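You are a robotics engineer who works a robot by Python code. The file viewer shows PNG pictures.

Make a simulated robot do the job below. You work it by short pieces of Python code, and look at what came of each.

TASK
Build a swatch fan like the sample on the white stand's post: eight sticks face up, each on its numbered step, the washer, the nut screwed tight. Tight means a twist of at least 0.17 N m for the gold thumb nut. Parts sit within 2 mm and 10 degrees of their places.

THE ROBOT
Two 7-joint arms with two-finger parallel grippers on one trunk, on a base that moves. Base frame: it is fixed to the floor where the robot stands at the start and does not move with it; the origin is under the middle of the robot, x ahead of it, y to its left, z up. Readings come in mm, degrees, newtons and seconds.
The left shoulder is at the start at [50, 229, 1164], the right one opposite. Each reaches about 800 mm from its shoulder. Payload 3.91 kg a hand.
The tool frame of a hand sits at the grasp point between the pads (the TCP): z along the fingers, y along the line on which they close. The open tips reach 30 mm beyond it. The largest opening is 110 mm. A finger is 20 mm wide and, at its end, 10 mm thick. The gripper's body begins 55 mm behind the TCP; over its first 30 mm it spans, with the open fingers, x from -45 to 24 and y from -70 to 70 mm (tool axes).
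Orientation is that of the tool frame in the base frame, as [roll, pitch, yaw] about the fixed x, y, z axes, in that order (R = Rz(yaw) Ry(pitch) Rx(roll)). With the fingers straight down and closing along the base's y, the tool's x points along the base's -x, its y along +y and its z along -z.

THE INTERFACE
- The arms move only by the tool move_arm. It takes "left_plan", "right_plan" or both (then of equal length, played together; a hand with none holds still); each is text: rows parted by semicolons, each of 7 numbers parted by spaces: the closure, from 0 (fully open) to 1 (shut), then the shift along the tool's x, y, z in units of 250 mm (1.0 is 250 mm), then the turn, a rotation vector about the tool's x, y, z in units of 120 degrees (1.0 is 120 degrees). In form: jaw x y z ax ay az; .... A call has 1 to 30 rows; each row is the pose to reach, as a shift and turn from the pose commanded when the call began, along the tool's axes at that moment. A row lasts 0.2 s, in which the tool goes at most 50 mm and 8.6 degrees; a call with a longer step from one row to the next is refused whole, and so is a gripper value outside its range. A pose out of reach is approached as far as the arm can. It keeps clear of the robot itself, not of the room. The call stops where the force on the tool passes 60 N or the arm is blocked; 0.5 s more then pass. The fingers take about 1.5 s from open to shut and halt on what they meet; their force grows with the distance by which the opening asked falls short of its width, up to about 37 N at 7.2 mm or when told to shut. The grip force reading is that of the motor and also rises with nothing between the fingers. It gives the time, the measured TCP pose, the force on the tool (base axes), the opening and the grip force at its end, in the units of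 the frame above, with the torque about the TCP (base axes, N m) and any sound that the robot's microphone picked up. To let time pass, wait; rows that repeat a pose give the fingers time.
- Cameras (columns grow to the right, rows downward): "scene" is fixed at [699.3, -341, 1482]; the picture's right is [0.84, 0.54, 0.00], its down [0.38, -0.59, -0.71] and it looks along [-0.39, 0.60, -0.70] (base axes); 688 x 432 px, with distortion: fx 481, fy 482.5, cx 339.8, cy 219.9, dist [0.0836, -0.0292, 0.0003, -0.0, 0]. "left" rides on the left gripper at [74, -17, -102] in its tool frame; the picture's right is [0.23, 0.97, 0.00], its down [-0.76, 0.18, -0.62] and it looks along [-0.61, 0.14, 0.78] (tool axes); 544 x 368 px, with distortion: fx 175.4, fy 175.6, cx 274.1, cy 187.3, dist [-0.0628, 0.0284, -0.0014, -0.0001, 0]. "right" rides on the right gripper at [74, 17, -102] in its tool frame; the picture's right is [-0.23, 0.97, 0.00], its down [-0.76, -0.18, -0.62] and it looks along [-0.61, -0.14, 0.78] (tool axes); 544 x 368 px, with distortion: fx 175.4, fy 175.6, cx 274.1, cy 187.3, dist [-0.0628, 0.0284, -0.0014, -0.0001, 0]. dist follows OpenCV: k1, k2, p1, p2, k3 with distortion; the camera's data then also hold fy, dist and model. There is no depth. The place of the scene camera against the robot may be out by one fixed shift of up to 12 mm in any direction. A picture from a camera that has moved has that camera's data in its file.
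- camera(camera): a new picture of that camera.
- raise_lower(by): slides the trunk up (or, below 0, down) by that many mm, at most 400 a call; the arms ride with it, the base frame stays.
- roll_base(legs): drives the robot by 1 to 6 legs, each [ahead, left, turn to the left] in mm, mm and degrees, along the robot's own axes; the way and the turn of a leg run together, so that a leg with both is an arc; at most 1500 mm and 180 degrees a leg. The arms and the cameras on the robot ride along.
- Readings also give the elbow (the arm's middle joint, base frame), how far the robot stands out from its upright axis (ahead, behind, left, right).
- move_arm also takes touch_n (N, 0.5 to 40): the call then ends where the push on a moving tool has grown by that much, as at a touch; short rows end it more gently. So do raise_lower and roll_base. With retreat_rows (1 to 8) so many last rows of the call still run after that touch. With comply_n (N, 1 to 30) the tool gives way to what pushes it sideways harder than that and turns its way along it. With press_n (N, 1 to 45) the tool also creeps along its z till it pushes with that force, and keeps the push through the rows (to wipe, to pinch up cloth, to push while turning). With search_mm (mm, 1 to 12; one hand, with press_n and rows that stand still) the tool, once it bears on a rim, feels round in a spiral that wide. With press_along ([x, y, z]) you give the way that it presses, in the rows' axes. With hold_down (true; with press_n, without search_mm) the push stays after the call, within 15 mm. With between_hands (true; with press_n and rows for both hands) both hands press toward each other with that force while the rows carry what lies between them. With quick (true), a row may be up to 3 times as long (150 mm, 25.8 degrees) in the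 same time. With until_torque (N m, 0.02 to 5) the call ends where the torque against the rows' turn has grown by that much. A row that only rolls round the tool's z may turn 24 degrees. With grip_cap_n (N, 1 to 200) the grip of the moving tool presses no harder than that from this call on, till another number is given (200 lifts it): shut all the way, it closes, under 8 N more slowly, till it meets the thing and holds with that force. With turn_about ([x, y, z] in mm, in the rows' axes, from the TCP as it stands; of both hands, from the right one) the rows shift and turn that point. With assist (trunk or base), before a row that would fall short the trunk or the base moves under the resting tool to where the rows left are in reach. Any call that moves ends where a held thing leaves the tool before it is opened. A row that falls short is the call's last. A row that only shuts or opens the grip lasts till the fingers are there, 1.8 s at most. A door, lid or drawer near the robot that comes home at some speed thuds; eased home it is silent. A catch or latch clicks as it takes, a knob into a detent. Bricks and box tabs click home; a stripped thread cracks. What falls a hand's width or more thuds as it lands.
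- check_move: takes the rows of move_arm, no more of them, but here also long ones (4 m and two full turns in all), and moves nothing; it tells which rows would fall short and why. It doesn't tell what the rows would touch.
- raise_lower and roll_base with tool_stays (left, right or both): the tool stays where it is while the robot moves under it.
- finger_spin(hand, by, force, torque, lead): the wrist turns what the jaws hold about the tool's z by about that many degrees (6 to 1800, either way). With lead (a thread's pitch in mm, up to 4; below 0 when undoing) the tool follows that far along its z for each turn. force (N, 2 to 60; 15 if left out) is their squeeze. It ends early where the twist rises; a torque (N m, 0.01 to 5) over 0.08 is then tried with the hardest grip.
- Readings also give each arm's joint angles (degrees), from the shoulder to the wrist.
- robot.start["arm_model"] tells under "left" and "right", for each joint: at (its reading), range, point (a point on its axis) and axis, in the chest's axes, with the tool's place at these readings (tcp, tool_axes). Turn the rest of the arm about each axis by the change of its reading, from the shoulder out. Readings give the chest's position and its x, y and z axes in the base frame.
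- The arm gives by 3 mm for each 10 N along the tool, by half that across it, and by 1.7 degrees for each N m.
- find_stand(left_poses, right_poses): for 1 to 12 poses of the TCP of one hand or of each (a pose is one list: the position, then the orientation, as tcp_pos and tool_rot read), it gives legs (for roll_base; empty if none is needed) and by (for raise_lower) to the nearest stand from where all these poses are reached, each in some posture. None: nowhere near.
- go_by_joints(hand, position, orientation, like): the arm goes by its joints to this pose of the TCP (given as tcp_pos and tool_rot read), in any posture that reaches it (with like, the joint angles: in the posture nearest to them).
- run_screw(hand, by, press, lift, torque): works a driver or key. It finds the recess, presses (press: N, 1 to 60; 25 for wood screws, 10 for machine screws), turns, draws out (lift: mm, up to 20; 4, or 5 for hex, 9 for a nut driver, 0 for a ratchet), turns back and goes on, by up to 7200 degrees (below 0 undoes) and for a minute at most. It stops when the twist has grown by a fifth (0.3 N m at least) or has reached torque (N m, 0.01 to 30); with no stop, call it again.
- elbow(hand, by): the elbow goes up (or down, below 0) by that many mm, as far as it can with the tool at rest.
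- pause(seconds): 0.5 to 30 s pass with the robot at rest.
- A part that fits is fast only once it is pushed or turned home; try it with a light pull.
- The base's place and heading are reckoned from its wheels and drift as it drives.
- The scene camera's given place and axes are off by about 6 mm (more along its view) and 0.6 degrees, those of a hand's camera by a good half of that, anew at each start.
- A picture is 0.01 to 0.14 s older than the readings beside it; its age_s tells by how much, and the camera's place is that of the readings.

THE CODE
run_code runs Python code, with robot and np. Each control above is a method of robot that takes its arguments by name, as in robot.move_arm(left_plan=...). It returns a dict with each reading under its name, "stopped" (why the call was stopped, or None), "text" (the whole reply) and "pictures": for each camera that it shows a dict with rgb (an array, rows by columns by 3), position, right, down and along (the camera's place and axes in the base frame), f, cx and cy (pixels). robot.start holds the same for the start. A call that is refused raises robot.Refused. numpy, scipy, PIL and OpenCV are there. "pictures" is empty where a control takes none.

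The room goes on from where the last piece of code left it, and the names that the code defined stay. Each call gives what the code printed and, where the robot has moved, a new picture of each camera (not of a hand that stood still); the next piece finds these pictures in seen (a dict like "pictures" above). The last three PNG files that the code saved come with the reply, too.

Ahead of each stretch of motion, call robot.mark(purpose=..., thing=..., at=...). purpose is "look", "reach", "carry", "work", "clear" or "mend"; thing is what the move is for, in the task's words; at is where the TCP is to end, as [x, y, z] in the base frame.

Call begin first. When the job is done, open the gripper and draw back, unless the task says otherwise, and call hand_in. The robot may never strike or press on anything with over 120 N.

Request:
begin()

```text
The code runs in /workdir/runs/start0.
t: 0.0
left_tcp_pos: [378.1, 321.0, 1083.7]
left_tool_rot: [-180.0, 0.0, -179.9]
left_wrist_force: [-0.8, -0.4, 0.2]
left_torque: [-0.03, 0.0, 0.0]
left_finger_gap: 110.1
left_grip_force: 0.1
left_joint angles: [-26.9, 118.3, 35.5, 115.6, 114.9, -84.0, 39.3]
left_elbow: [137.9, 495.8, 1295.8]
right_tcp_pos: [339.4, -95.6, 1111.3]
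right_tool_rot: [179.9, 0.0, -179.9]
right_wrist_force: [0.2, 0.6, -0.4]
right_torque: [0.0, 0.03, 0.02]
right_finger_gap: 110.1
right_grip_force: 0.0
right_joint angles: [89.1, 29.4, -61.0, 118.5, -76.2, 115.2, -88.0]
right_elbow: [327.4, -367.2, 1167.7]
trunk travel left (down, up): [-384.0, 119.0]
robot x, y, heading: [-0.2, 1.2, 0.1]
stands out: [427.0, 295.0, 570.0, 434.0]
chest position: [-0.6, -0.3, 1163.5]
chest axes: [[1.0, 0.0, 0.0], [0.0, 1.0, 0.0], [0.0, 0.0, 1.0]]
at 0 s; pictures: scene, right, left
```

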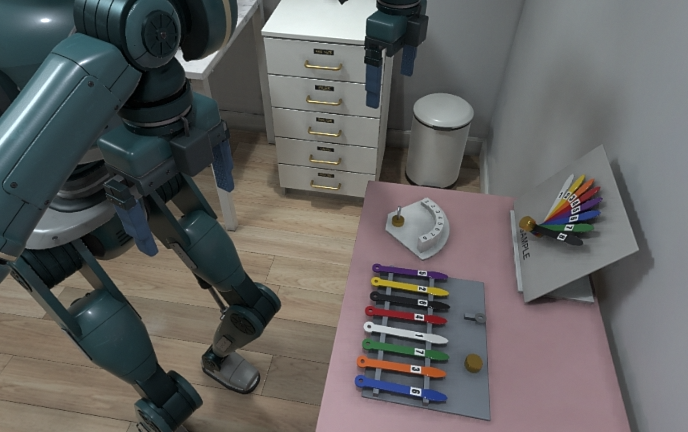

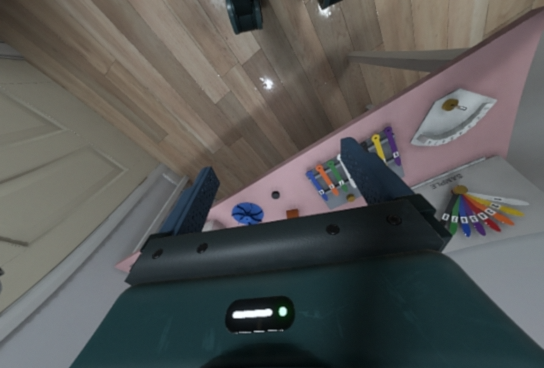

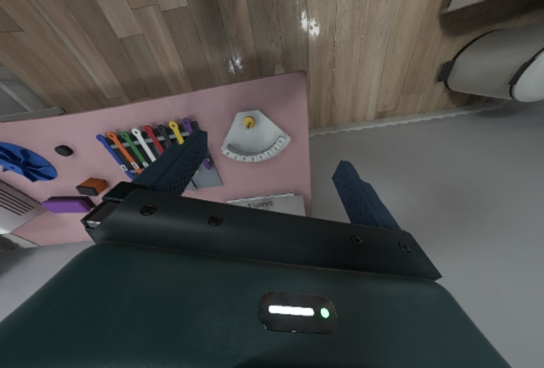

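```python
import cv2, json
from PIL import Image
S=robot.start
print(S.keys())
for k,v in S['pictures'].items():
    print(k,{a:(b if a!='rgb' else b.shape) for a,b in v.items()})
print(S['arm_model'])
def crop(p,box,s,name):
    im=Image.fromarray(p['rgb'] if isinstance(p,dict) else p).crop(box)
    im=im.resize((int(im.width*s),int(im.height*s)),Image.BICUBIC); im.save(name)
P=S['pictures']
crop(P['scene'],(340,250,510,430),6,'a.png')
crop(P['scene'],(370,180,470,270),10,'b.png')
crop(P['scene'],(500,140,650,310),6,'c.png')
```

```text
dict_keys(['stopped', 'text', 't', 'left_tcp_pos', 'left_tool_rot', 'left_wrist_force', 'left_torque', 'left_finger_gap', 'left_grip_force', 'left_joint angles', 'left_elbow', 'right_tcp_pos', 'right_tool_rot', 'right_wrist_force', 'right_torque', 'right_finger_gap', 'right_grip_force', 'right_joint angles', 'right_elbow', 'trunk travel left (down, up)', 'robot x, y, heading', 'stands out', 'chest position', 'chest axes', 'pictures', 'arm_model'])
scene {'position': array([ 699.3, -341. , 1482. ]), 'right': array([0.8403, 0.5422, 0.    ]), 'down': array([ 0.3815, -0.5912, -0.7106]), 'along': array([-0.3853,  0.5971, -0.7036]), 'f': 481.0, 'cx': 339.8, 'cy': 219.9, 'fy': 482.5, 'dist': array([ 0.0836, -0.0292,  0.0003, -0.    ,  0.    ]), 'model': 'radial', 'age_s': 0.104, 'rgb': (432, 688, 3)}
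right {'position': array([ 265.3,  -78.9, 1212.2]), 'right': array([0.2277, 0.9738, 0.0017]), 'down': array([ 0.762 , -0.1792,  0.6222]), 'along': array([ 0.6062, -0.1404, -0.7828]), 'f': 175.4, 'cx': 274.1, 'cy': 187.3, 'fy': 175.6, 'dist': array([-0.0628,  0.0284, -0.0014, -0.0001,  0.    ]), 'model': 'radial', 'age_s': 0.025, 'rgb': (368, 544, 3)}
left {'position': array([ 306.3,  303.9, 1185. ]), 'right': array([-0.2284,  0.9736, -0.0026]), 'down': array([0.7603, 0.18  , 0.6241]), 'along': array([ 0.608 ,  0.1406, -0.7813]), 'f': 175.4, 'cx': 274.1, 'cy': 187.3, 'fy': 175.6, 'dist': array([-0.0628,  0.0284, -0.0014, -0.0001,  0.    ]), 'model': 'radial', 'age_s': 0.03, 'rgb': (368, 544, 3)}
{'left': {'at': [-26.91, 118.28, 35.53, 115.63, 114.89, -84.04, 39.3], 'range': [[-66.0, 170.0], [-23.0, 147.0], [-147.0, 147.0], [2.0, 144.0], [-164.0, 164.0], [-115.0, 115.0], [-172.0, 172.0]], 'point': [[50.0, 164.6, 0.0], [50.0, 229.0, 0.0], [69.9, 310.9, 39.3], [135.6, 496.5, 132.7], [221.7, 449.6, 131.2], [378.9, 321.3, 110.1], [378.9, 321.3, 55.1]], 'axis': [[0.0, -1.0, 0.0], [0.8917, 0.0, -0.4526], [-0.2145, -0.8806, -0.4225], [0.1938, 0.3856, -0.9021], [-0.7704, 0.6291, 0.1035], [-0.6325, -0.7745, -0.0004], [-0.0005, -0.0001, 1.0]], 'slides': [False, False, False, False, False, False, False], 'tcp': [379.0, 321.3, -79.9], 'tool_axes': [[-1.0, -0.0011, -0.0005], [-0.0011, 1.0, 0.0001], [0.0005, 0.0001, -1.0]]}, 'right': {'at': [89.12, 29.42, -60.97, 118.46, -76.17, 115.16, -88.0], 'range': [[-66.0, 170.0], [-23.0, 147.0], [-147.0, 147.0], [2.0, 144.0], [-164.0, 164.0], [-115.0, 115.0], [-172.0, 172.0]], 'point': [[50.0, -164.6, 0.0], [50.0, -229.0, 0.0], [131.0, -274.7, -1.2], [328.7, -366.0, 5.4], [345.2, -280.7, 50.8], [338.9, -96.3, 137.9], [338.9, -96.2, 82.9]], 'axis':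 [[0.0, -1.0, 0.0], [-0.0154, 0.0, -0.9999], [0.871, -0.4911, -0.0134], [-0.2249, -0.4228, 0.8779], [-0.0309, 0.9036, 0.4272], [-0.9994, -0.0341, -0.0002], [0.0001, 0.0022, -1.0]], 'slides': [False, False, False, False, False, False, False], 'tcp': [339.0, -95.9, -52.1], 'tool_axes': [[-1.0, 0.0007, -0.0001], [0.0007, 1.0, 0.0022], [0.0001, 0.0022, -1.0]]}}
at 0 s; pictures: a.png, b.png, c.png
```

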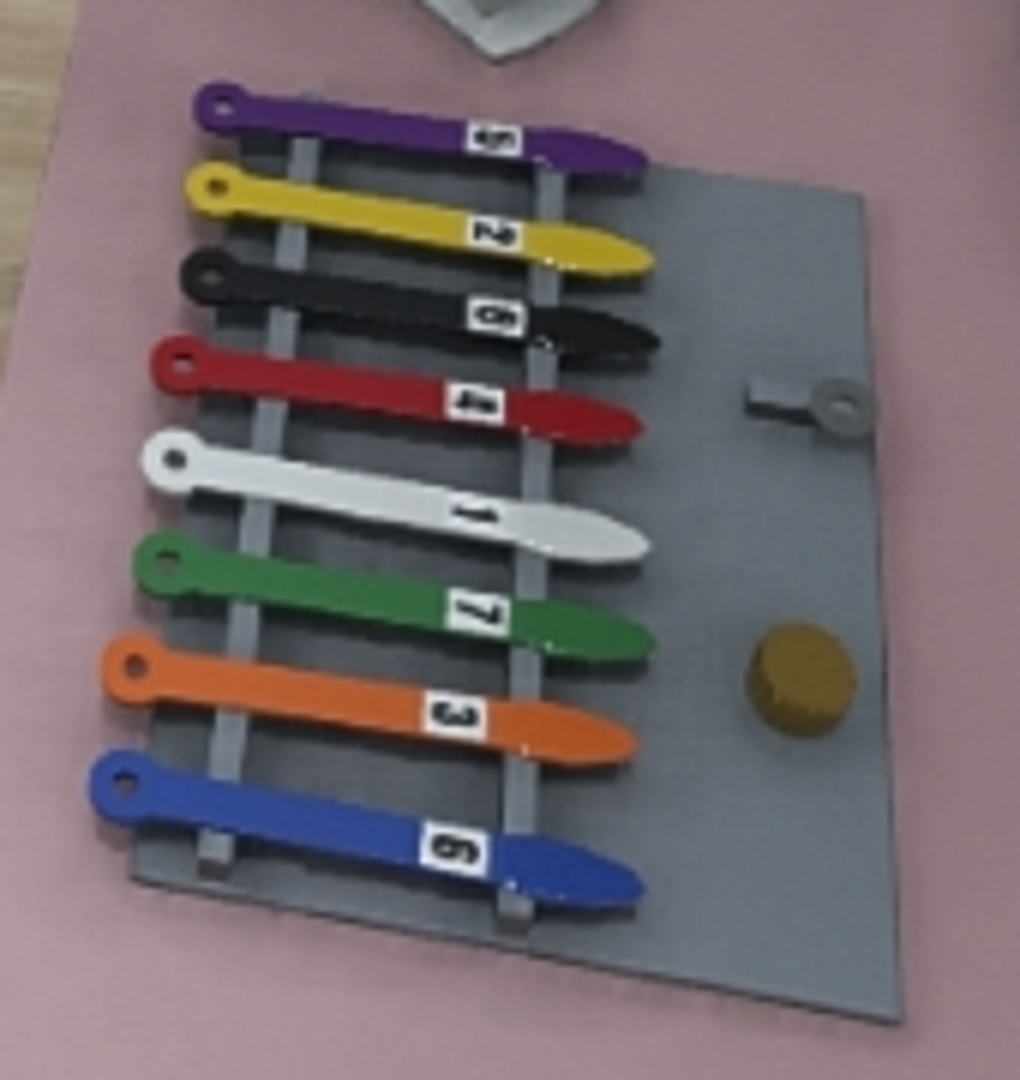

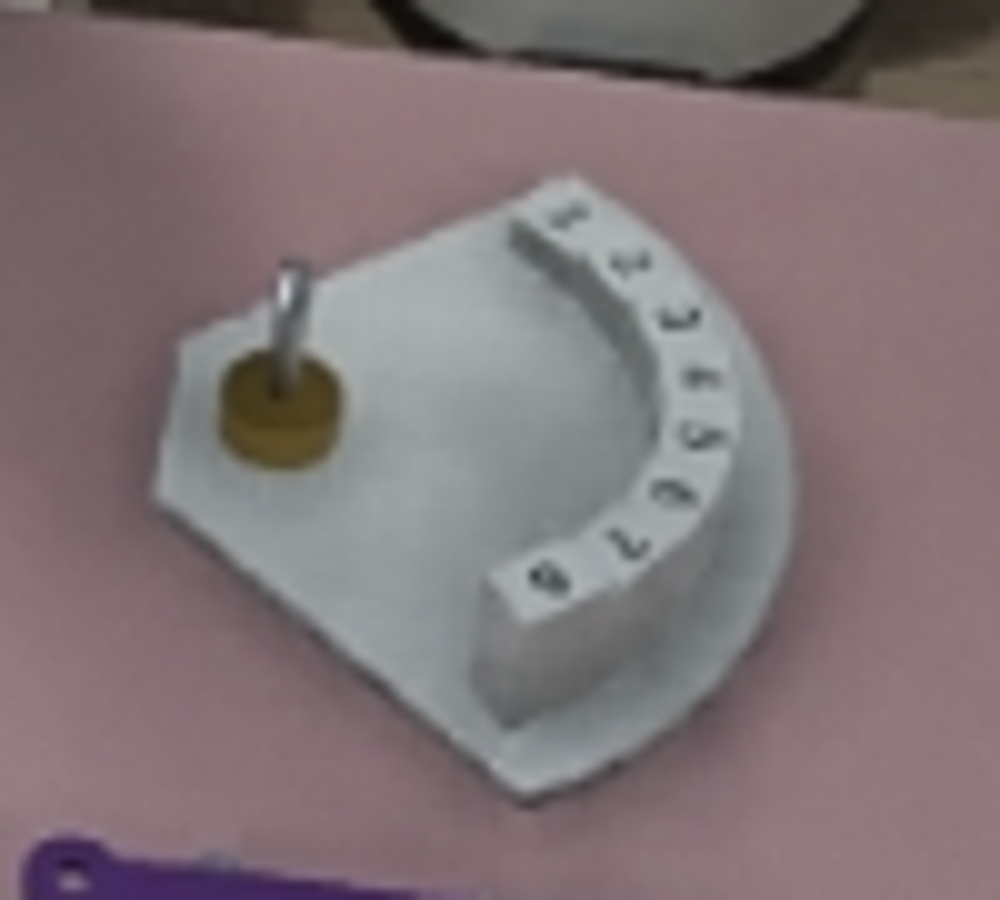

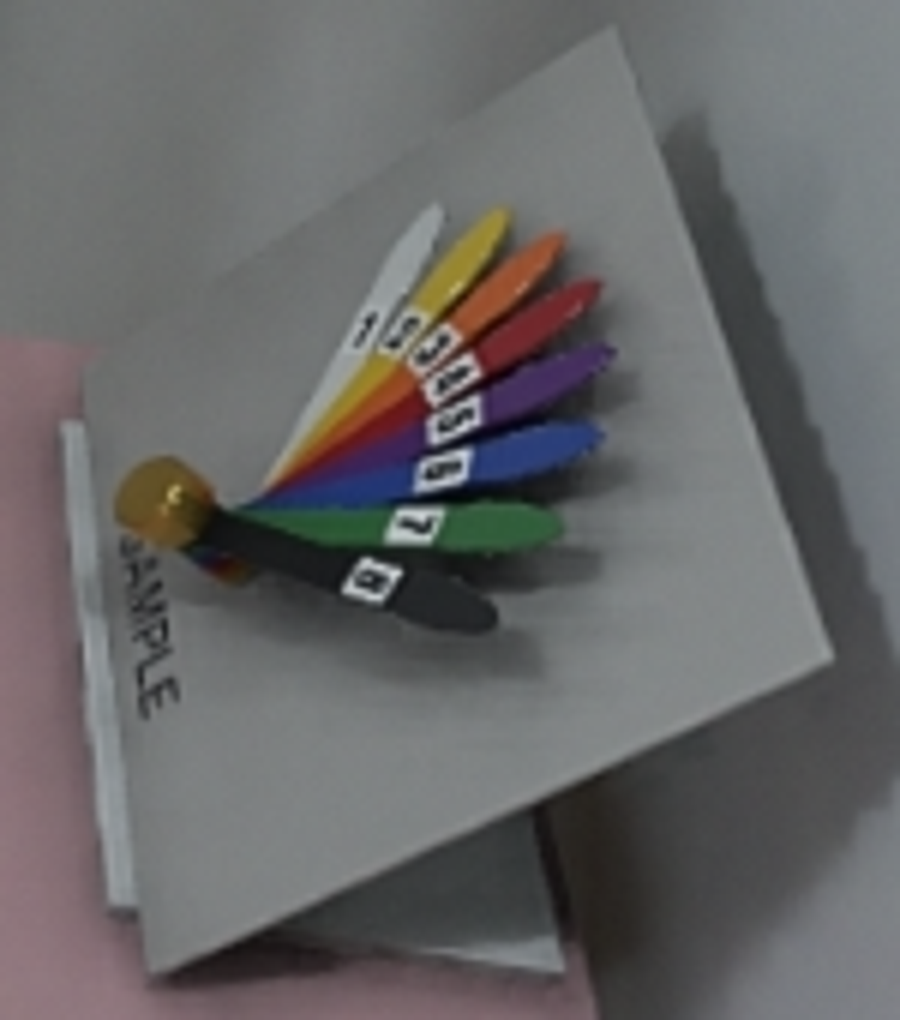

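```python
from scipy.spatial.transform import Rotation as Rot
from scipy.optimize import least_squares
def KD(p): return np.array([[p['f'],0,p['cx']],[0,p.get('fy',p['f']),p['cy']],[0,0,1.]]), np.array(p['dist'],float)
def RC(p):
    M=np.array([p['right'],p['down'],p['along']],float).T
    u,s,vt=np.linalg.svd(M); return u@vt
def ray(p,uv):
    K,D=KD(p)
    n=cv2.undistortPointsIter(np.array([[uv]],float),K,D,None,None,(cv2.TERM_CRITERIA_COUNT|cv2.TERM_CRITERIA_EPS,100,1e-10))[0,0]
    d=RC(p)@np.array([n[0],n[1],1.]); return np.array(p['position'],float),d/np.linalg.norm(d)
def proj(p,X):
    K,D=KD(p); X=np.atleast_2d(np.array(X,float))
    Xc=(X-np.array(p['position']))@RC(p)
    uv,_=cv2.projectPoints(Xc,np.zeros(3),np.zeros(3),K,D); return uv[:,0]
def onz(p,uv,z):
    o,d=ray(p,uv); return o+d*(z-o[2])/d[2]
def tri(obs):
    A=np.zeros((3,3));b=np.zeros(3);R=[ray(p,uv) for p,uv in obs]
    for o,d in R:
        M=np.eye(3)-np.outer(d,d);A+=M;b+=M@o
    X=np.linalg.solve(A,b)
    return X,[round(float(np.linalg.norm(np.cross(X-o,d))),1) for o,d in R]
def crop(p,box,s,name,grid=10,pts=None):
    a=p['rgb'] if isinstance(p,dict) else p
    x0,y0,x1,y1=box
    im=np.ascontiguousarray(np.array(Image.fromarray(a).crop(box).resize((int((x1-x0)*s),int((y1-y0)*s)),Image.BICUBIC)))
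    if grid:
        for x in range((x0//grid+1)*grid,x1,grid):
            X=int((x-x0+.5)*s); cv2.line(im,(X,0),(X,8),(255,255,0),1); cv2.putText(im,str(x),(X-12,20),0,.38,(255,255,0),1)
            for y in range((y0//grid+1)*grid,y1,grid):
                cv2.circle(im,(X,int((y-y0+.5)*s)),1,(0,255,255),-1)
        for y in range((y0//grid+1)*grid,y1,grid):
            Y=int((y-y0+.5)*s); cv2.line(im,(0,Y),(8,Y),(255,255,0),1); cv2.putText(im,str(y),(10,Y+4),0,.38,(255,255,0),1)
    if pts is not None:
        for u,v in pts:
            cv2.circle(im,(int(round((u-x0+.5)*s)),int(round((v-y0+.5)*s))),1,(255,0,0),-1)
    Image.fromarray(im).save(name)
np.set_printoptions(precision=2,suppress=True)
crop(P['left'],(205,95,305,175),10,'a.png')
crop(P['right'],(400,75,510,160),10,'b.png')
crop(P['left'],(85,105,235,200),7,'c.png')
```

```text
at 0 s; pictures: a.png, b.png, c.png
```

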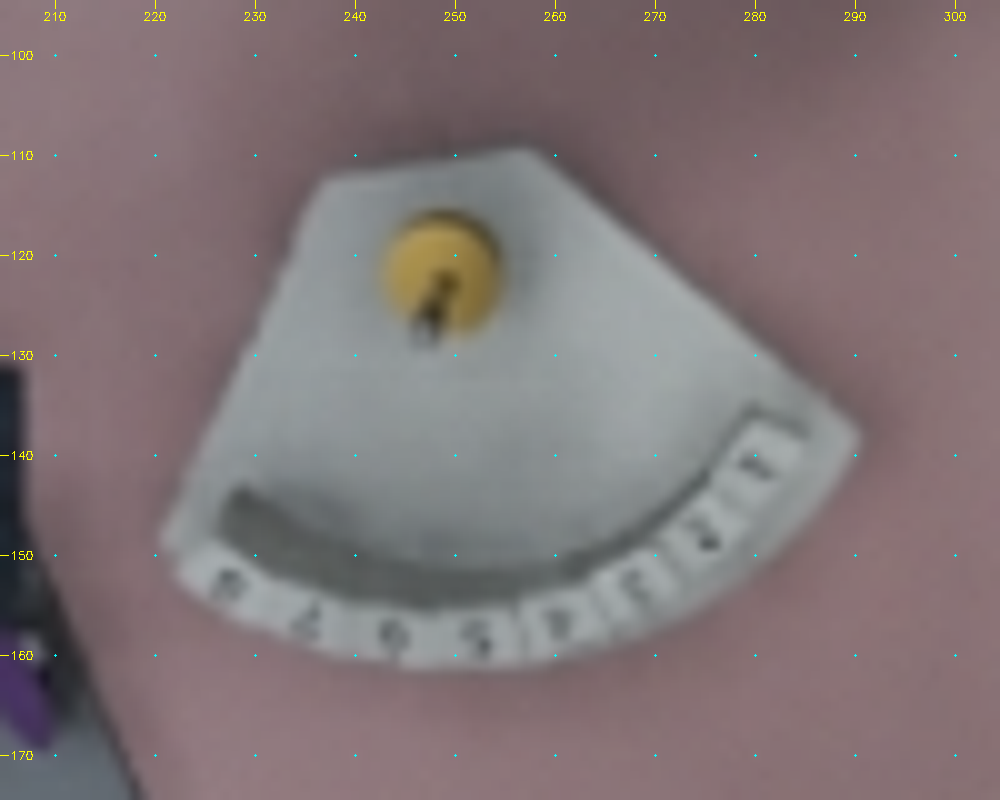

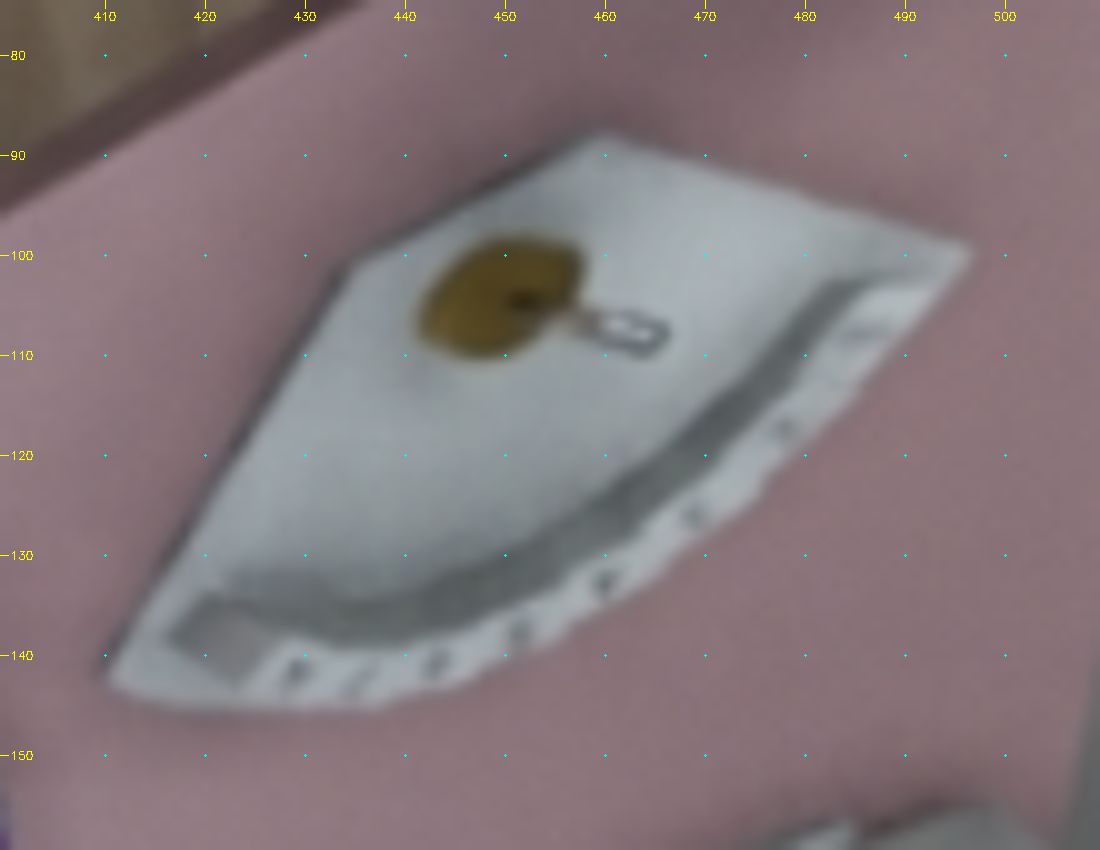

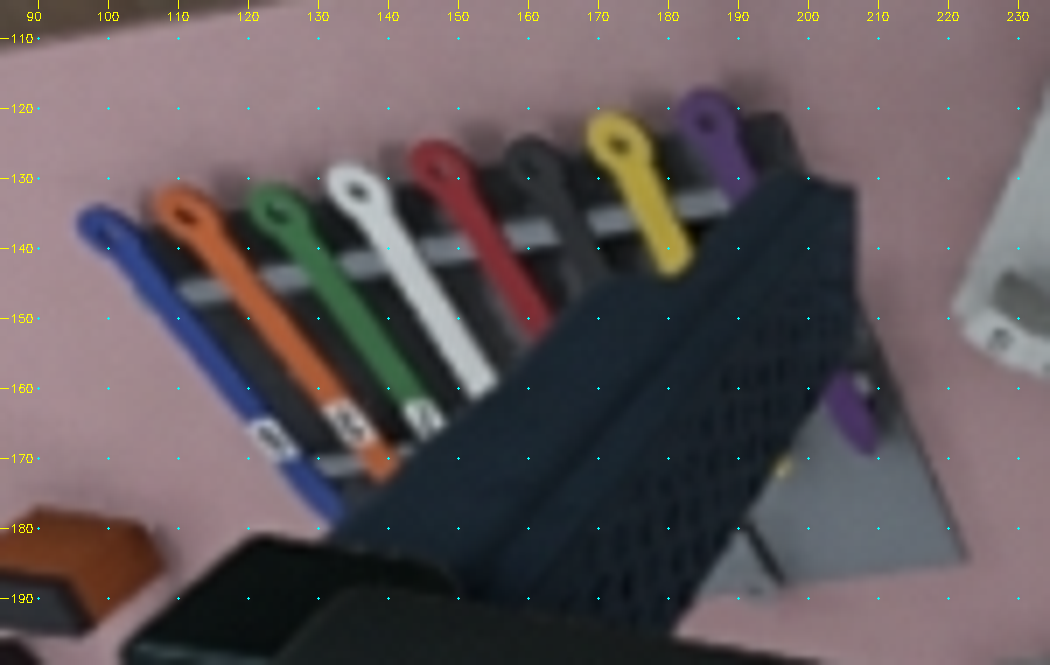

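```python
sc,L0,R0=P['scene'],P['left'],P['right']
def sb(x,y): return (370+x/10-.5,180+y/10-.5)
def sa(x,y): return (340+x/6-.5,250+y/6-.5)
def la(x,y): return (205+x/10-.5,95+y/10-.5)
def rb(x,y): return (400+x/10-.5,75+y/10-.5)
def lc(x,y): return (85+x/7-.5,105+y/7-.5)
F={'posttop':(sb(293,268),la(426,335),rb(650,336)),
'postbase':(sb(281,392),la(443,280),rb(522,300)),
'c1':(sb(180,348),la(533,148),rb(603,133)),
'c2':(sb(153,495),la(324,180),rb(350,268)),
'c3':(sb(525,797),la(160,540),rb(108,682)),
'c4':(sb(572,174),la(862,436),rb(975,250)),
'n1':(sb(568,215),la(756,466),rb(860,335)),
'n2':(sb(630,264),la(706,534),rb(785,430)),
'n3':(sb(680,318),la(636,590),rb(695,515)),
'n4':(sb(703,378),la(559,626),rb(605,582)),
'n5':(sb(702,437),la(477,640),rb(520,634)),
'n6':(sb(673,494),la(393,638),rb(436,665)),
'n7':(sb(626,545),la(308,622),rb(362,680)),
'n8':(sb(549,580),la(228,585),rb(296,672))}
for k,(a,b,c) in F.items():
    print(k,*tri([(sc,a),(L0,b),(R0,c)]),*tri([(L0,b),(R0,c)]))
H={5:(sa(222,106),lc(706,121)),2:(sa(217,187),lc(619,145)),8:(sa(211,275),lc(535,167)),4:(sa(183,364),lc(440,170)),1:(sa(174,459),lc(357,190)),7:(sa(167,561),lc(277,210)),3:(sa(135,666),lc(186,211)),6:(sa(125,783),lc(106,230))}
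for k,(a,b) in H.items(): print(k,*tri([(sc,a),(L0,b)]))
crop(P['right'],(295,115,415,215),9,'c.png')
```

```text
posttop [434.78 277.2  853.49] [6.0, 2.8, 7.7] [440.59 279.03 841.3 ] [1.0, 1.0]
postbase [435.01 277.06 821.99] [5.2, 2.5, 6.7] [439.97 278.68 810.77] [1.2, 1.2]
c1 [408.05 289.65 810.02] [5.1, 3.1, 6.7] [412.91 292.23 798.23] [1.5, 1.5]
c2 [423.68 248.83 810.9 ] [5.6, 3.1, 7.3] [428.94 250.03 798.49] [1.2, 1.2]
c3 [515.5  220.15 809.64] [4.5, 2.5, 6.1] [521.21 220.19 799.96] [1.4, 1.4]
c4 [451.96 372.39 812.93] [6.5, 2.6, 8.5] [458.85 377.8  797.29] [1.6, 1.6]
n1 [460.29 349.92 822.63] [6.7, 2.6, 8.7] [467.38 354.35 807.35] [1.5, 1.5]
n2 [477.47 342.6  824.57] [6.1, 2.7, 8.1] [484.95 346.83 810.25] [1.3, 1.3]
n3 [492.89 330.32 827.47] [6.2, 2.4, 7.9] [500.39 333.74 813.75] [0.7, 0.7]
n4 [504.21 314.98 830.07] [6.0, 2.3, 7.6] [511.64 317.71 817.16] [0.4, 0.4]
n5 [511.18 297.56 832.95] [5.7, 2.2, 7.2] [518.   299.39 821.27] [0.9, 0.9]
n6 [513.56 278.88 835.26] [5.6, 2.2, 7.0] [520.27 280.18 824.03] [0.8, 0.8]
n7 [512.24 260.18 837.77] [5.3, 2.0, 6.5] [518.17 260.79 827.71] [0.7, 0.7]
n8 [505.17 242.28 840.25] [5.3, 2.0, 6.6] [511.08 242.52 830.12] [0.4, 0.4]
5 [459.38 151.79 826.64] [1.0, 1.0]
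2 [472.72 125.36 826.14] [0.9, 0.9]
8 [486.06  98.58 824.8 ] [0.8, 0.8]
4 [494.    69.18 824.1 ] [0.6, 0.6]
1 [506.75  42.18 823.86] [0.5, 0.5]
7 [520.02  15.3  823.27] [0.1, 0.1]
3 [527.71 -13.84 822.26] [0.1, 0.1]
6 [541.05 -41.32 821.76] [0.3, 0.3]
at 0 s; pictures: c.png
```

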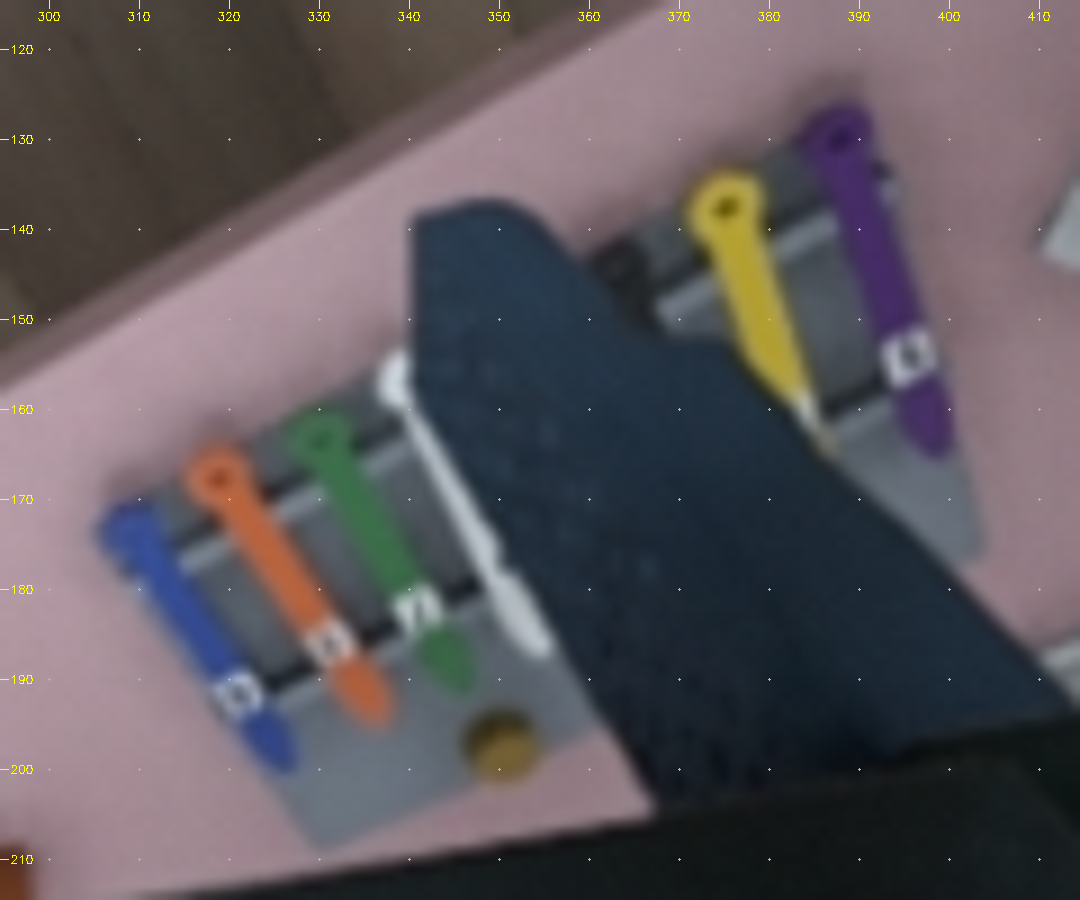

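```python
def rc(x,y): return (295+x/9-.5,115+y/9-.5)
def TR(r,h='left'): return np.array(r[h+'_tcp_pos'],float),Rot.from_euler('xyz',r[h+'_tool_rot'],degrees=True).as_matrix()
def adj(p,e):
    q=dict(p); R=RC(p); R2=R@Rot.from_rotvec(np.radians(e[3:6])).as_matrix()
    q['position']=np.array(p['position'])+R@np.array(e[:3]); q['right'],q['down'],q['along']=R2.T; return q
obs={k:{0:a,1:b,2:c} for k,(a,b,c) in F.items()}
for k,(a,b) in H.items(): obs['h%d'%k]={0:a,1:b}
for k,v in {5:rc(840,138),2:rc(727,207),7:rc(321,440),3:rc(220,479)}.items(): obs['h%d'%k][2]=v
obs['l6']={0:sa(455,849),1:lc(270,439),2:rc(238,694)}
obs['l3']={0:sa(455,715),1:lc(348,424),2:rc(328,644)}
obs['l7']={0:sa(477,612),2:rc(418,610)}
obs['l5']={0:sa(494,138),2:rc(908,357)}
obs['t5']={0:sa(650,163),1:lc(873,452),2:rc(941,459)}
obs['t3']={0:sa(640,745),2:rc(384,727)}
obs['t6']={0:sa(645,888),2:rc(291,771)}
obs['t7']={0:sa(657,642),2:rc(467,691)}
obs['tr1']={0:sa(862,195),1:lc(968,561),2:rc(986,552)}
obs['tr2']={0:sa(902,1020),2:rc(323,851)}
obs['nut']={0:sa(804,671),2:rc(506,756)}
keys=list(obs); cams0=[sc,L0,R0]
X0=np.array([tri([(cams0[c],uv) for c,uv in obs[k].items()])[0] for k in keys])
def res(x):
    cs=[adj(cams0[i],x[6*i:6*i+6]) for i in range(3)]; X=dict(zip(keys,x[18:].reshape(-1,3))); r=[]
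    for k in keys:
        for c,uv in obs[k].items(): r+=list((proj(cs[c],X[k])[0]-uv)/.35)
    r+=list(x[:6]/[7,7,9,.5,.5,.5])+list(x[6:12]/[2.5,2.5,3,.3,.3,.3])+list(x[12:18]/[2.5,2.5,3,.3,.3,.3])
    for g in ([k for k in keys if k[0] in 'hl'],['c1','c2','c3','c4'],['tr1','tr2']):
        z=np.array([X[k][2] for k in g]); r+=list((z-z.mean())/.1)
    r+=list((X['posttop']-X['postbase'])[:2]/.3)
    return np.array(r)
s=least_squares(res,np.r_[np.zeros(18),X0.ravel()])
print(s.cost,s.x[:18].reshape(3,6)); W0=dict(zip(keys,s.x[18:].reshape(-1,3))); E0=s.x[:18].reshape(3,6)
for k in keys: print(k,W0[k])
sc1=adj(sc,E0[0]); zt=W0['tr1'][2]-3
print('washer',onz(sc1,sa(843,404),W0['h1'][2]))
print('table',[onz(sc1,uv,zt) for uv in [(368,181),(316,431),(513,197),(629,431)]])
def pose(p,az): return list(map(float,p))+[180,0,180+az]
ps=[pose([455,320,840],71),pose([480,258,865],-27),pose([590,-25,840],22),pose([505,170,840],22),pose(W0['nut']+[0,0,20],22),pose([440,278,880],22)]
print(robot.find_stand(left_poses=ps)['text'])
```

```text
18.495017258046246 [[ 0.55  4.02  8.56 -0.43  0.37  0.57]
 [ 0.34  0.3   1.39 -0.08  0.05 -0.1 ]
 [-0.8   0.42 -2.09  0.02  0.2  -0.07]]
posttop [439.45 280.07 844.43]
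postbase [439.46 280.08 812.63]
c1 [412.07 292.69 801.09]
c2 [428.09 251.44 801.11]
c3 [520.71 221.79 801.1 ]
c4 [457.22 377.96 801.11]
n1 [465.65 354.42 811.79]
n2 [482.85 346.81 814.25]
n3 [498.41 334.14 817.62]
n4 [509.75 318.38 820.67]
n5 [516.72 300.58 823.92]
n6 [519.04 281.47 826.57]
n7 [517.64 262.48 829.39]
n8 [510.44 244.25 832.15]
h5 [465.49 149.53 817.16]
h2 [478.8  122.65 817.17]
h8 [492.13  95.54 817.16]
h4 [499.87  66.01 817.16]
h1 [512.41  38.97 817.17]
h7 [525.72  12.09 817.18]
h3 [533.17 -17.17 817.17]
h6 [546.14 -44.51 817.16]
l6 [619.86 -16.88 817.16]
l3 [605.51  13.39 817.16]
l7 [598.03  41.34 817.16]
l5 [537.46 180.47 817.16]
t5 [578.05 199.1  813.48]
t3 [646.11  30.73 816.57]
t6 [660.76  -0.58 815.06]
t7 [638.78  59.33 814.4 ]
tr1 [631.67 232.63 798.81]
tr2 [721.28  11.25 798.8 ]
nut [672.14  72.58 813.41]
washer [653.29 148.5  817.17]
table [array([326.53, 363.8 , 795.81]), array([ 526.65, -129.87,  795.81]), array([604.93, 477.06, 795.81]), array([881.57,  99.68, 795.81])]
legs: [[150.0, -75.0, 0.0]]
by: 0.0
at 0 s; pictures: scene
```

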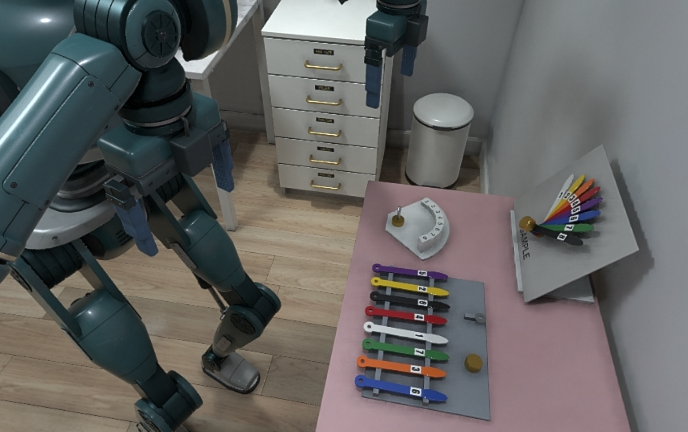

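```python
def avg(cam,n=6):
    ps=[robot.camera(camera=cam)['pictures'][cam] for i in range(n)]
    q=dict(ps[-1]); f=np.mean([p['rgb'].astype(np.float32) for p in ps],0); q['f32']=f; q['rgb']=np.clip(f+.5,0,255).astype(np.uint8)
    return q
r=robot.camera(camera='left'); print(r.keys(), r['text'])
SC0=avg('scene',10); V={}
V['s']=(avg('left'),S); RV0=avg('right')
robot.mark(purpose='reach',thing='stick 1 (white)',at=[488,221,1084])
last=robot.roll_base(legs=[[110,-100,0]]); print(last['text'])
V['b']=(avg('left'),last); RV1=(avg('right'),last)
```

```text
dict_keys(['stopped', 'text', 'taken', 'pictures']) taken
t: 1.8
left_tcp_pos: [487.1, 220.3, 1083.3]
left_tool_rot: [-180.0, 0.0, -179.9]
left_wrist_force: [-0.1, 0.3, -0.3]
left_torque: [-0.03, 0.0, 0.01]
left_finger_gap: 110.1
left_grip_force: 0.1
left_joint angles: [-26.9, 118.3, 35.5, 115.6, 114.9, -84.0, 39.3]
left_elbow: [245.3, 396.5, 1293.9]
right_tcp_pos: [448.1, -196.9, 1110.8]
right_tool_rot: [179.9, 0.0, 180.0]
right_wrist_force: [-0.5, -0.2, -0.1]
right_torque: [0.01, 0.02, 0.02]
right_finger_gap: 110.1
right_grip_force: 0.1
right_joint angles: [89.1, 29.4, -61.0, 118.5, -76.2, 115.2, -88.0]
right_elbow: [437.1, -466.0, 1168.6]
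trunk travel left (down, up): [-384.0, 119.0]
robot x, y, heading: [113.3, -102.0, 0.1]
stands out: [427.0, 295.0, 570.0, 434.0]
chest position: [109.1, -99.9, 1164.2]
chest axes: [[1.0, -0.0002, -0.0002], [0.0002, 1.0, 0.0003], [0.0002, -0.0003, 1.0]]
at 2 s; pictures: scene, right, left
```

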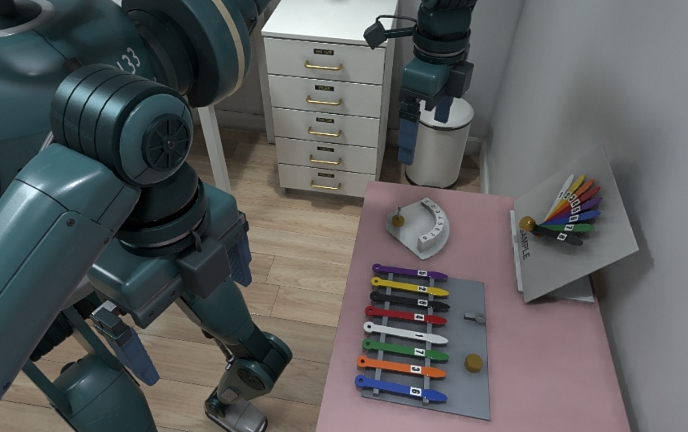

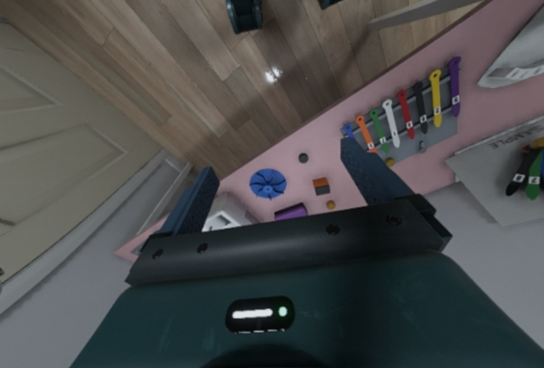

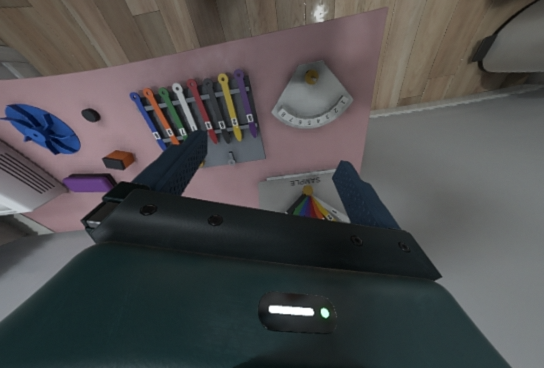

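```python
crop(RV1[0],(280,120,440,225),7,'a.png')
crop(SC0,(450,295,500,385),12,'b.png')
crop(V['b'][0],(120,50,365,185),5,'c.png')
from scipy.interpolate import CubicSpline
from scipy.spatial.transform import Slerp
def RZ(az): return Rot.from_euler('xyz',[180,0,180+az],degrees=True).as_matrix()
def jaw(gap): return float(np.clip(1-gap/110,0,1))
def rows_from(poses,r=None):
    p0,R0_=TR(r or last); out=[]
    for j,p,R in poses:
        d=R0_.T@(np.array(p)-p0)/250; w=np.degrees(Rot.from_matrix(R0_.T@R).as_rotvec())/120
        out.append(' '.join('%.5f'%v for v in [j,*d,*w]))
    return '; '.join(out)
def path(pts,R1,j,step=35,rad=40,rs=(0,1),n=None,r=None,j0=None,js=0):
    """rounded polyline from the present pose, eased at both ends"""
    p0,R0_=TR(r or last); Q=[p0]+[np.array(p,float) for p in pts]; C=[Q[0]]
    for a,b,c in zip(Q,Q[1:],Q[2:]):
        la_,lc_=np.linalg.norm(a-b),np.linalg.norm(c-b)
        u=b+(a-b)*min(rad/la_,.5); v=b+(c-b)*min(rad/lc_,.5)
        C+=[(1-t)**2*u+2*t*(1-t)*b+t*t*v for t in np.linspace(0,1,20)]
    C=np.array(C+[Q[-1]]); sl=np.r_[0,np.cumsum(np.linalg.norm(np.diff(C,axis=0),axis=1))]
    w=Rot.from_matrix(R0_.T@R1).as_rotvec(); ang=np.degrees(np.linalg.norm(w))
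    if n is None: n=int(np.ceil(max(sl[-1]/step,ang/7.5/(rs[1]-rs[0]))*1.35))
    n=int(np.clip(n,2,30)); out=[]
    for t in np.arange(1,n+1)/n:
        e=.3*t+.7*(3*t*t-2*t**3)
        p=[np.interp(e*sl[-1],sl,C[:,i]) for i in range(3)]
        f=np.clip((e-rs[0])/(rs[1]-rs[0]),0,1)
        out.append((j if (j0 is None or e*sl[-1]>js) else j0,p,R0_@Rot.from_rotvec(w*f).as_matrix()))
    return out
def show(r):
    print('t',r['t'],'stop',r['stopped'],'pos',r['left_tcp_pos'],r['left_tool_rot'],'F',r['left_wrist_force'],'T',r['left_torque'],'gap',r['left_finger_gap'],r['left_grip_force'],'q',r.get('left_joint angles'),'chest',r.get('chest position'))
    for k in r:
        if not k.startswith(('left_','right_','chest','trunk','robot x','stands')) and k not in('t','stopped','text','pictures'): print('  ',k,r[k])
def go(poses,**kw):
    global last
    last=robot.move_arm(left_plan=rows_from(poses),**kw); show(last); return last
def dirv(a): return np.array([np.cos(np.radians(a)),np.sin(np.radians(a)),0])
g1=W0['h1']+45*dirv(22)
print(g1, robot.check_move(left_plan=rows_from(path([[505,215,930],[g1[0],g1[1],900],[g1[0],g1[1],843]],RZ(22),jaw(22))))['text'])
p,R=TR(last); q=V['b'][0]; print(R.T@(q['position']-p), (R.T@RC(q)).round(4).tolist())
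p,R=TR(S); q=V['s'][0]; print(R.T@(q['position']-p), (R.T@RC(q)).round(4).tolist())
```

```text
[554.13  55.83 817.17] left hand would fall short: row 11, 12, 13, 14 (row 11: joint 1, 2 at its end (1 is at the shoulder); short by 16.0 mm and 1.0 degrees; another posture of the arm reaches the last pose; with assist the robot looks for a place from which the rows are in reach)
[  73.03  -16.97 -101.6 ] [[0.2242, -0.7615, -0.6082], [0.9746, 0.1754, 0.1395], [0.0005, -0.624, 0.7815]]
[  71.83  -16.97 -101.3 ] [[0.2267, -0.7606, -0.6083], [0.974, 0.1787, 0.1395], [0.0026, -0.6241, 0.7813]]
at 2 s; pictures: scene, a.png, b.png, c.png
```

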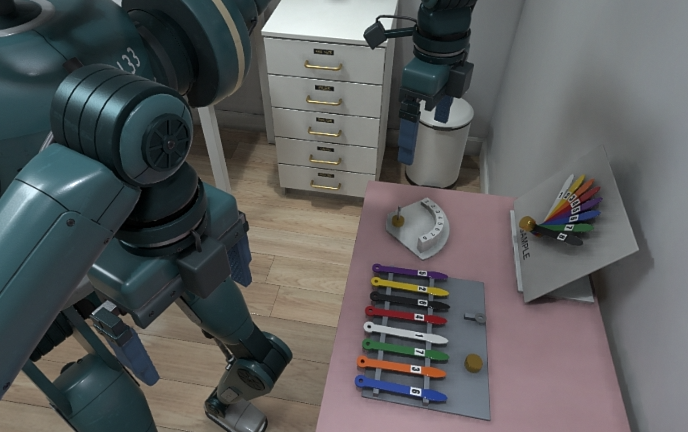

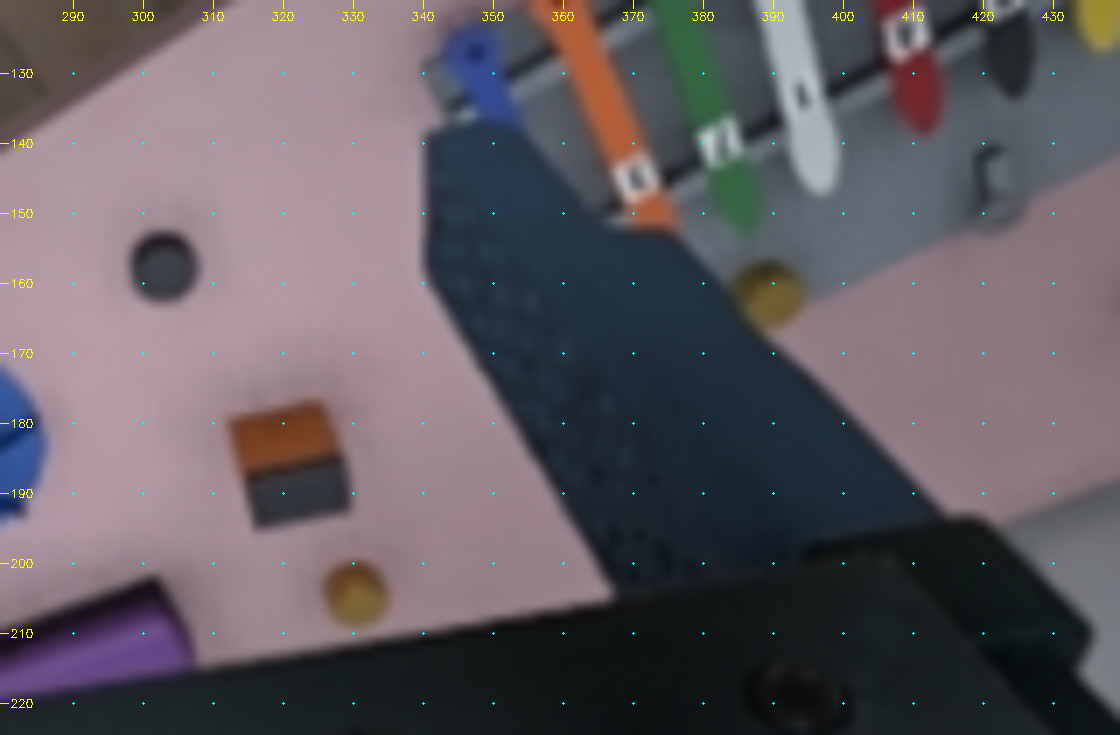

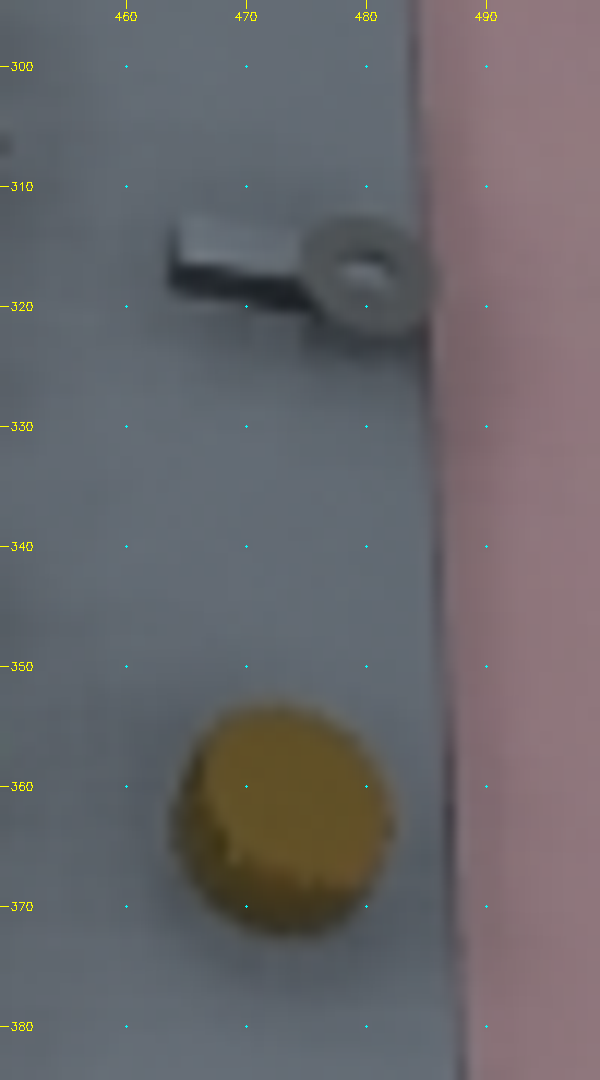

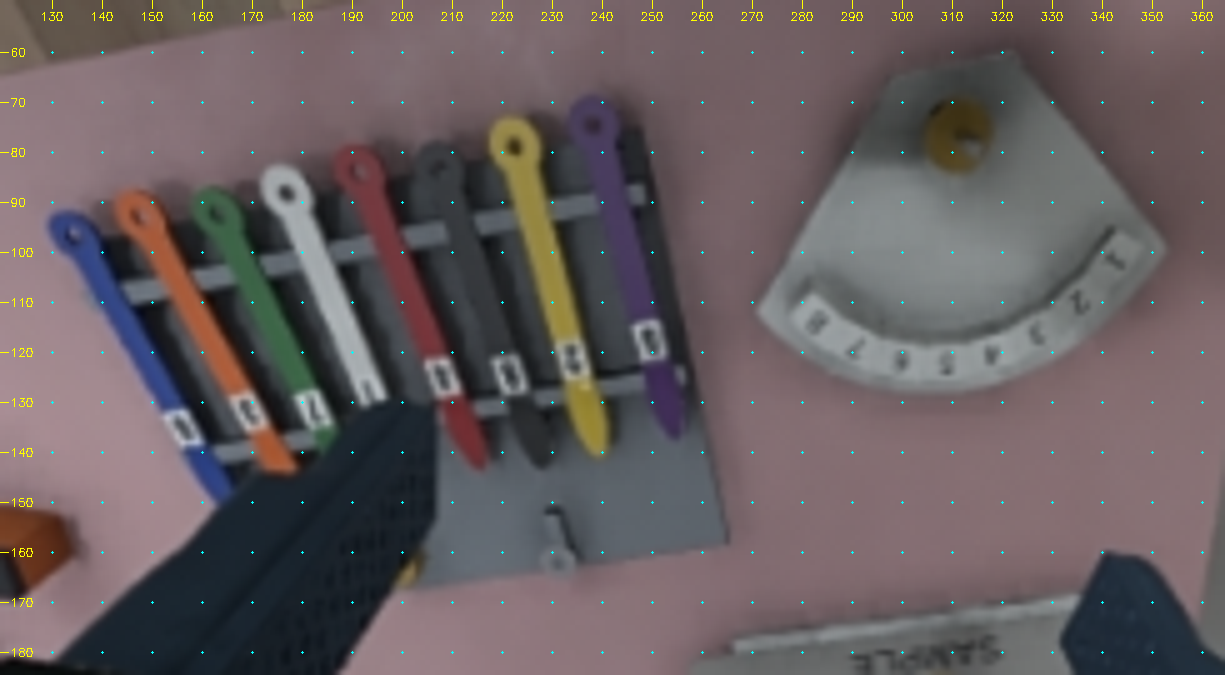

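```python
AM=S['arm_model']['left']; qa=np.array(AM['at']); rng=np.array(AM['range'])
def fk(q,ch=np.array([109.5,-100.2,1164.])):
    R=np.eye(3);t=np.zeros(3);el=None
    for i in range(7):
        a=np.array(AM['axis'][i]);a=a/np.linalg.norm(a);p=np.array(AM['point'][i])
        if i==3: el=R@p+t+ch
        Ri=Rot.from_rotvec(a*np.radians(q[i]-qa[i])).as_matrix()
        t=R@(p-Ri@p)+t;R=R@Ri
    return R@np.array(AM['tcp'])+t+ch,R@np.array(AM['tool_axes']).T,el
def ik(p,R,q0,w=.02):
    mid=rng.mean(1);half=(rng[:,1]-rng[:,0])/2
    def f(q):
        a,b,_=fk(q); return np.r_[a-p,np.degrees(Rot.from_matrix(R.T@b).as_rotvec())*3,w*50*((q-mid)/half)**3]
    s=least_squares(f,q0,bounds=(rng[:,0],rng[:,1])); return s.x,np.linalg.norm(s.fun[:6])
targets={'look':([505,215,930],22),'g1':([554,56,843],22),'g6':([588,-27,843],22),'g5':([507,166,843],22),'s1':([454,322,840],70),'s8':([480,260,900],-27),'nut':([672,72,835],22),'post':([439,280,880],22)}
rs_=np.random.RandomState(0)
for k,(p,a) in targets.items():
    sol=[]
    for i in range(14):
        q,e=ik(np.array(p,float),RZ(a),rng[:,0]+(rng[:,1]-rng[:,0])*rs_.uniform(.1,.9,7))
        if e<1 and not any(np.abs(q-s).max()<8 for s in sol): sol.append(q)
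    for q in sol: print(k,q.round(0),fk(q)[2].round(0))
```

```text
look [  84.   70.  -91.  116.  -95.   85. -112.] [ 282.  414. 1150.]
look [ -46.  126.   25.  116.  -77.   57. -115.] [ 308.  375. 1282.]
look [ 81.  70. -88. 116.  85. -85.  67.] [ 281.  414. 1146.]
g1 [ 74.  39. -94. 100.  75. -79.  85.] [ 403.  309. 1094.]
g1 [  79.   39.  -99.  100. -102.   76.  -94.] [ 408.  307. 1111.]
g6 [  80.   22. -101.   86.  -98.   75.  -93.] [ 449.  228. 1112.]
g6 [ 76.  23. -95.  86.  78. -79.  87.] [ 444.  230. 1093.]
g5 [ 67.  61. -87. 112.  73. -79.  75.] [ 316.  389. 1097.]
g5 [  71.   61.  -92.  112. -106.   76. -104.] [ 320.  389. 1109.]
s1 [-44. 113.   4. 111. -88.  46. -80.] [ 257.  414. 1237.]
s1 [  41.   85.  -64.  111. -103.   70.  -82.] [ 196.  436. 1135.]
s1 [ 35.  84. -58. 111.  77. -71.  98.] [ 195.  436. 1132.]
s1 [-44. 111.   6. 111.  91. -48. 100.] [ 253.  417. 1232.]
s1 [105.  -9. 132. 111.  89.  48. 153.] [ 462.   97. 1229.]
s1 [103. -10. 130. 111. -89. -50. -27.] [ 462.   91. 1222.]
s8 [ 66.  78. -78. 117.  81. -82.  11.] [ 235.  429. 1135.]
s8 [-43. 119.  16. 117.  97. -54.  12.] [ 277.  398. 1264.]
s8 [123. -13. 143. 117.  71.  40.  74.] [ 424.   71. 1317.]
s8 [  73.   79.  -86.  117.  -99.   81. -168.] [ 237.  429. 1142.]
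s8 [ -43.  118.   17.  117.  -83.   55. -168.] [ 276.  400. 1260.]
nut [  78.   26.  -97.   66.  -95.   75. -117.] [ 440.  247. 1104.]
nut [ 74.  26. -88.  66.  79. -79.  62.] [ 436.  248. 1085.]
nut [  43.  -15.   13.   66.  159.  106. -164.] [379.  51. 959.]
post [  47.   86.  -65.  122. -102.   76. -122.] [ 193.  437. 1144.]
post [119. -10. 140. 122.  83.  40. 107.] [ 436.   86. 1300.]
post [ 43.  86. -61. 122.  78. -77.  58.] [ 193.  437. 1142.]
at 2 s; pictures: none, as the robot has not moved
```

```python
pl=np.array([525,150,935.]); ql,e=ik(pl,RZ(22),np.array([76,55,-90,110,78,-80,75.])); print(ql,e)
for t in np.linspace(0,1,11):
    p,R,el=fk(qa+(ql-qa)*t); print(p.round(0),R[:,2].round(2),el.round(0))
print('sample',tri([(sc1,(527.5,223)),(V['b'][0],(308,189))]),[onz(sc1,(602.5,144),z) for z in (900,950,1000)])
```

```text
[ 87.48  58.66 -94.32 113.48  86.21 -84.58  77.04] 0.001878801225880834
[ 488.  221. 1084.] [ 0.  0. -1.] [ 245.  396. 1297.]
[ 480.  266. 1076.] [ 0.03 -0.02 -1.  ] [ 211.  413. 1279.]
[ 469.  295. 1058.] [ 0.04 -0.06 -1.  ] [ 186.  425. 1253.]
[ 463.  308. 1033.] [ 0.04 -0.12 -0.99] [ 172.  434. 1221.]
[ 463.  303. 1005.] [ 0.04 -0.18 -0.98] [ 172.  438. 1187.]
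[468. 285. 979.] [ 0.03 -0.23 -0.97] [ 184.  438. 1157.]
[479. 256. 958.] [ 0.   -0.26 -0.97] [ 206.  434. 1134.]
[491. 223. 944.] [-0.02 -0.25 -0.97] [ 237.  426. 1120.]
[502. 190. 936.] [-0.03 -0.21 -0.98] [ 272.  415. 1119.]
[514. 165. 933.] [-0.03 -0.13 -0.99] [ 306.  400. 1130.]
[525. 150. 935.] [ 0. -0. -1.] [ 338.  383. 1155.]
sample (array([655.64, 343.75, 860.13]), [2.2, 2.2]) [array([714.29, 588.77, 900.  ]), array([712.87, 507.92, 950.  ]), array([ 711.45,  427.07, 1000.  ])]
at 2 s; pictures: none, as the robot has not moved
```

```python
robot.mark(purpose='reach',thing='stick 1 (white)',at=pl.tolist())
last=robot.go_by_joints(hand='left',position=pl.tolist(),orientation=[180,0,-158],like=[78,58,-86,113,82,-83,76]); show(last)
CMD=[pl.copy(),RZ(22)]
V['l']=(avg('left'),last); q=V['l'][0]
print(q['position']-RZ(22)@[74,-17,-102], fk(last['left_joint angles'],np.array(last['chest position']))[0])
crop(q,(60,20,520,260),2.6,'a.png',grid=20)
```

```text
t 5.9 stop None pos [525.6, 150.8, 934.7] [179.8, 0.0, -158.0] F [0.1, 0.0, 0.7] T [0.0, 0.01, -0.01] gap 110.1 0.1 q [78.7, 58.3, -83.4, 113.1, 83.5, -89.8, 76.5] chest [110.5, -99.4, 1162.0]
[526.04 149.68 934.9 ] [526.87 150.87 934.18]
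at 6 s; pictures: scene, left, a.png
```

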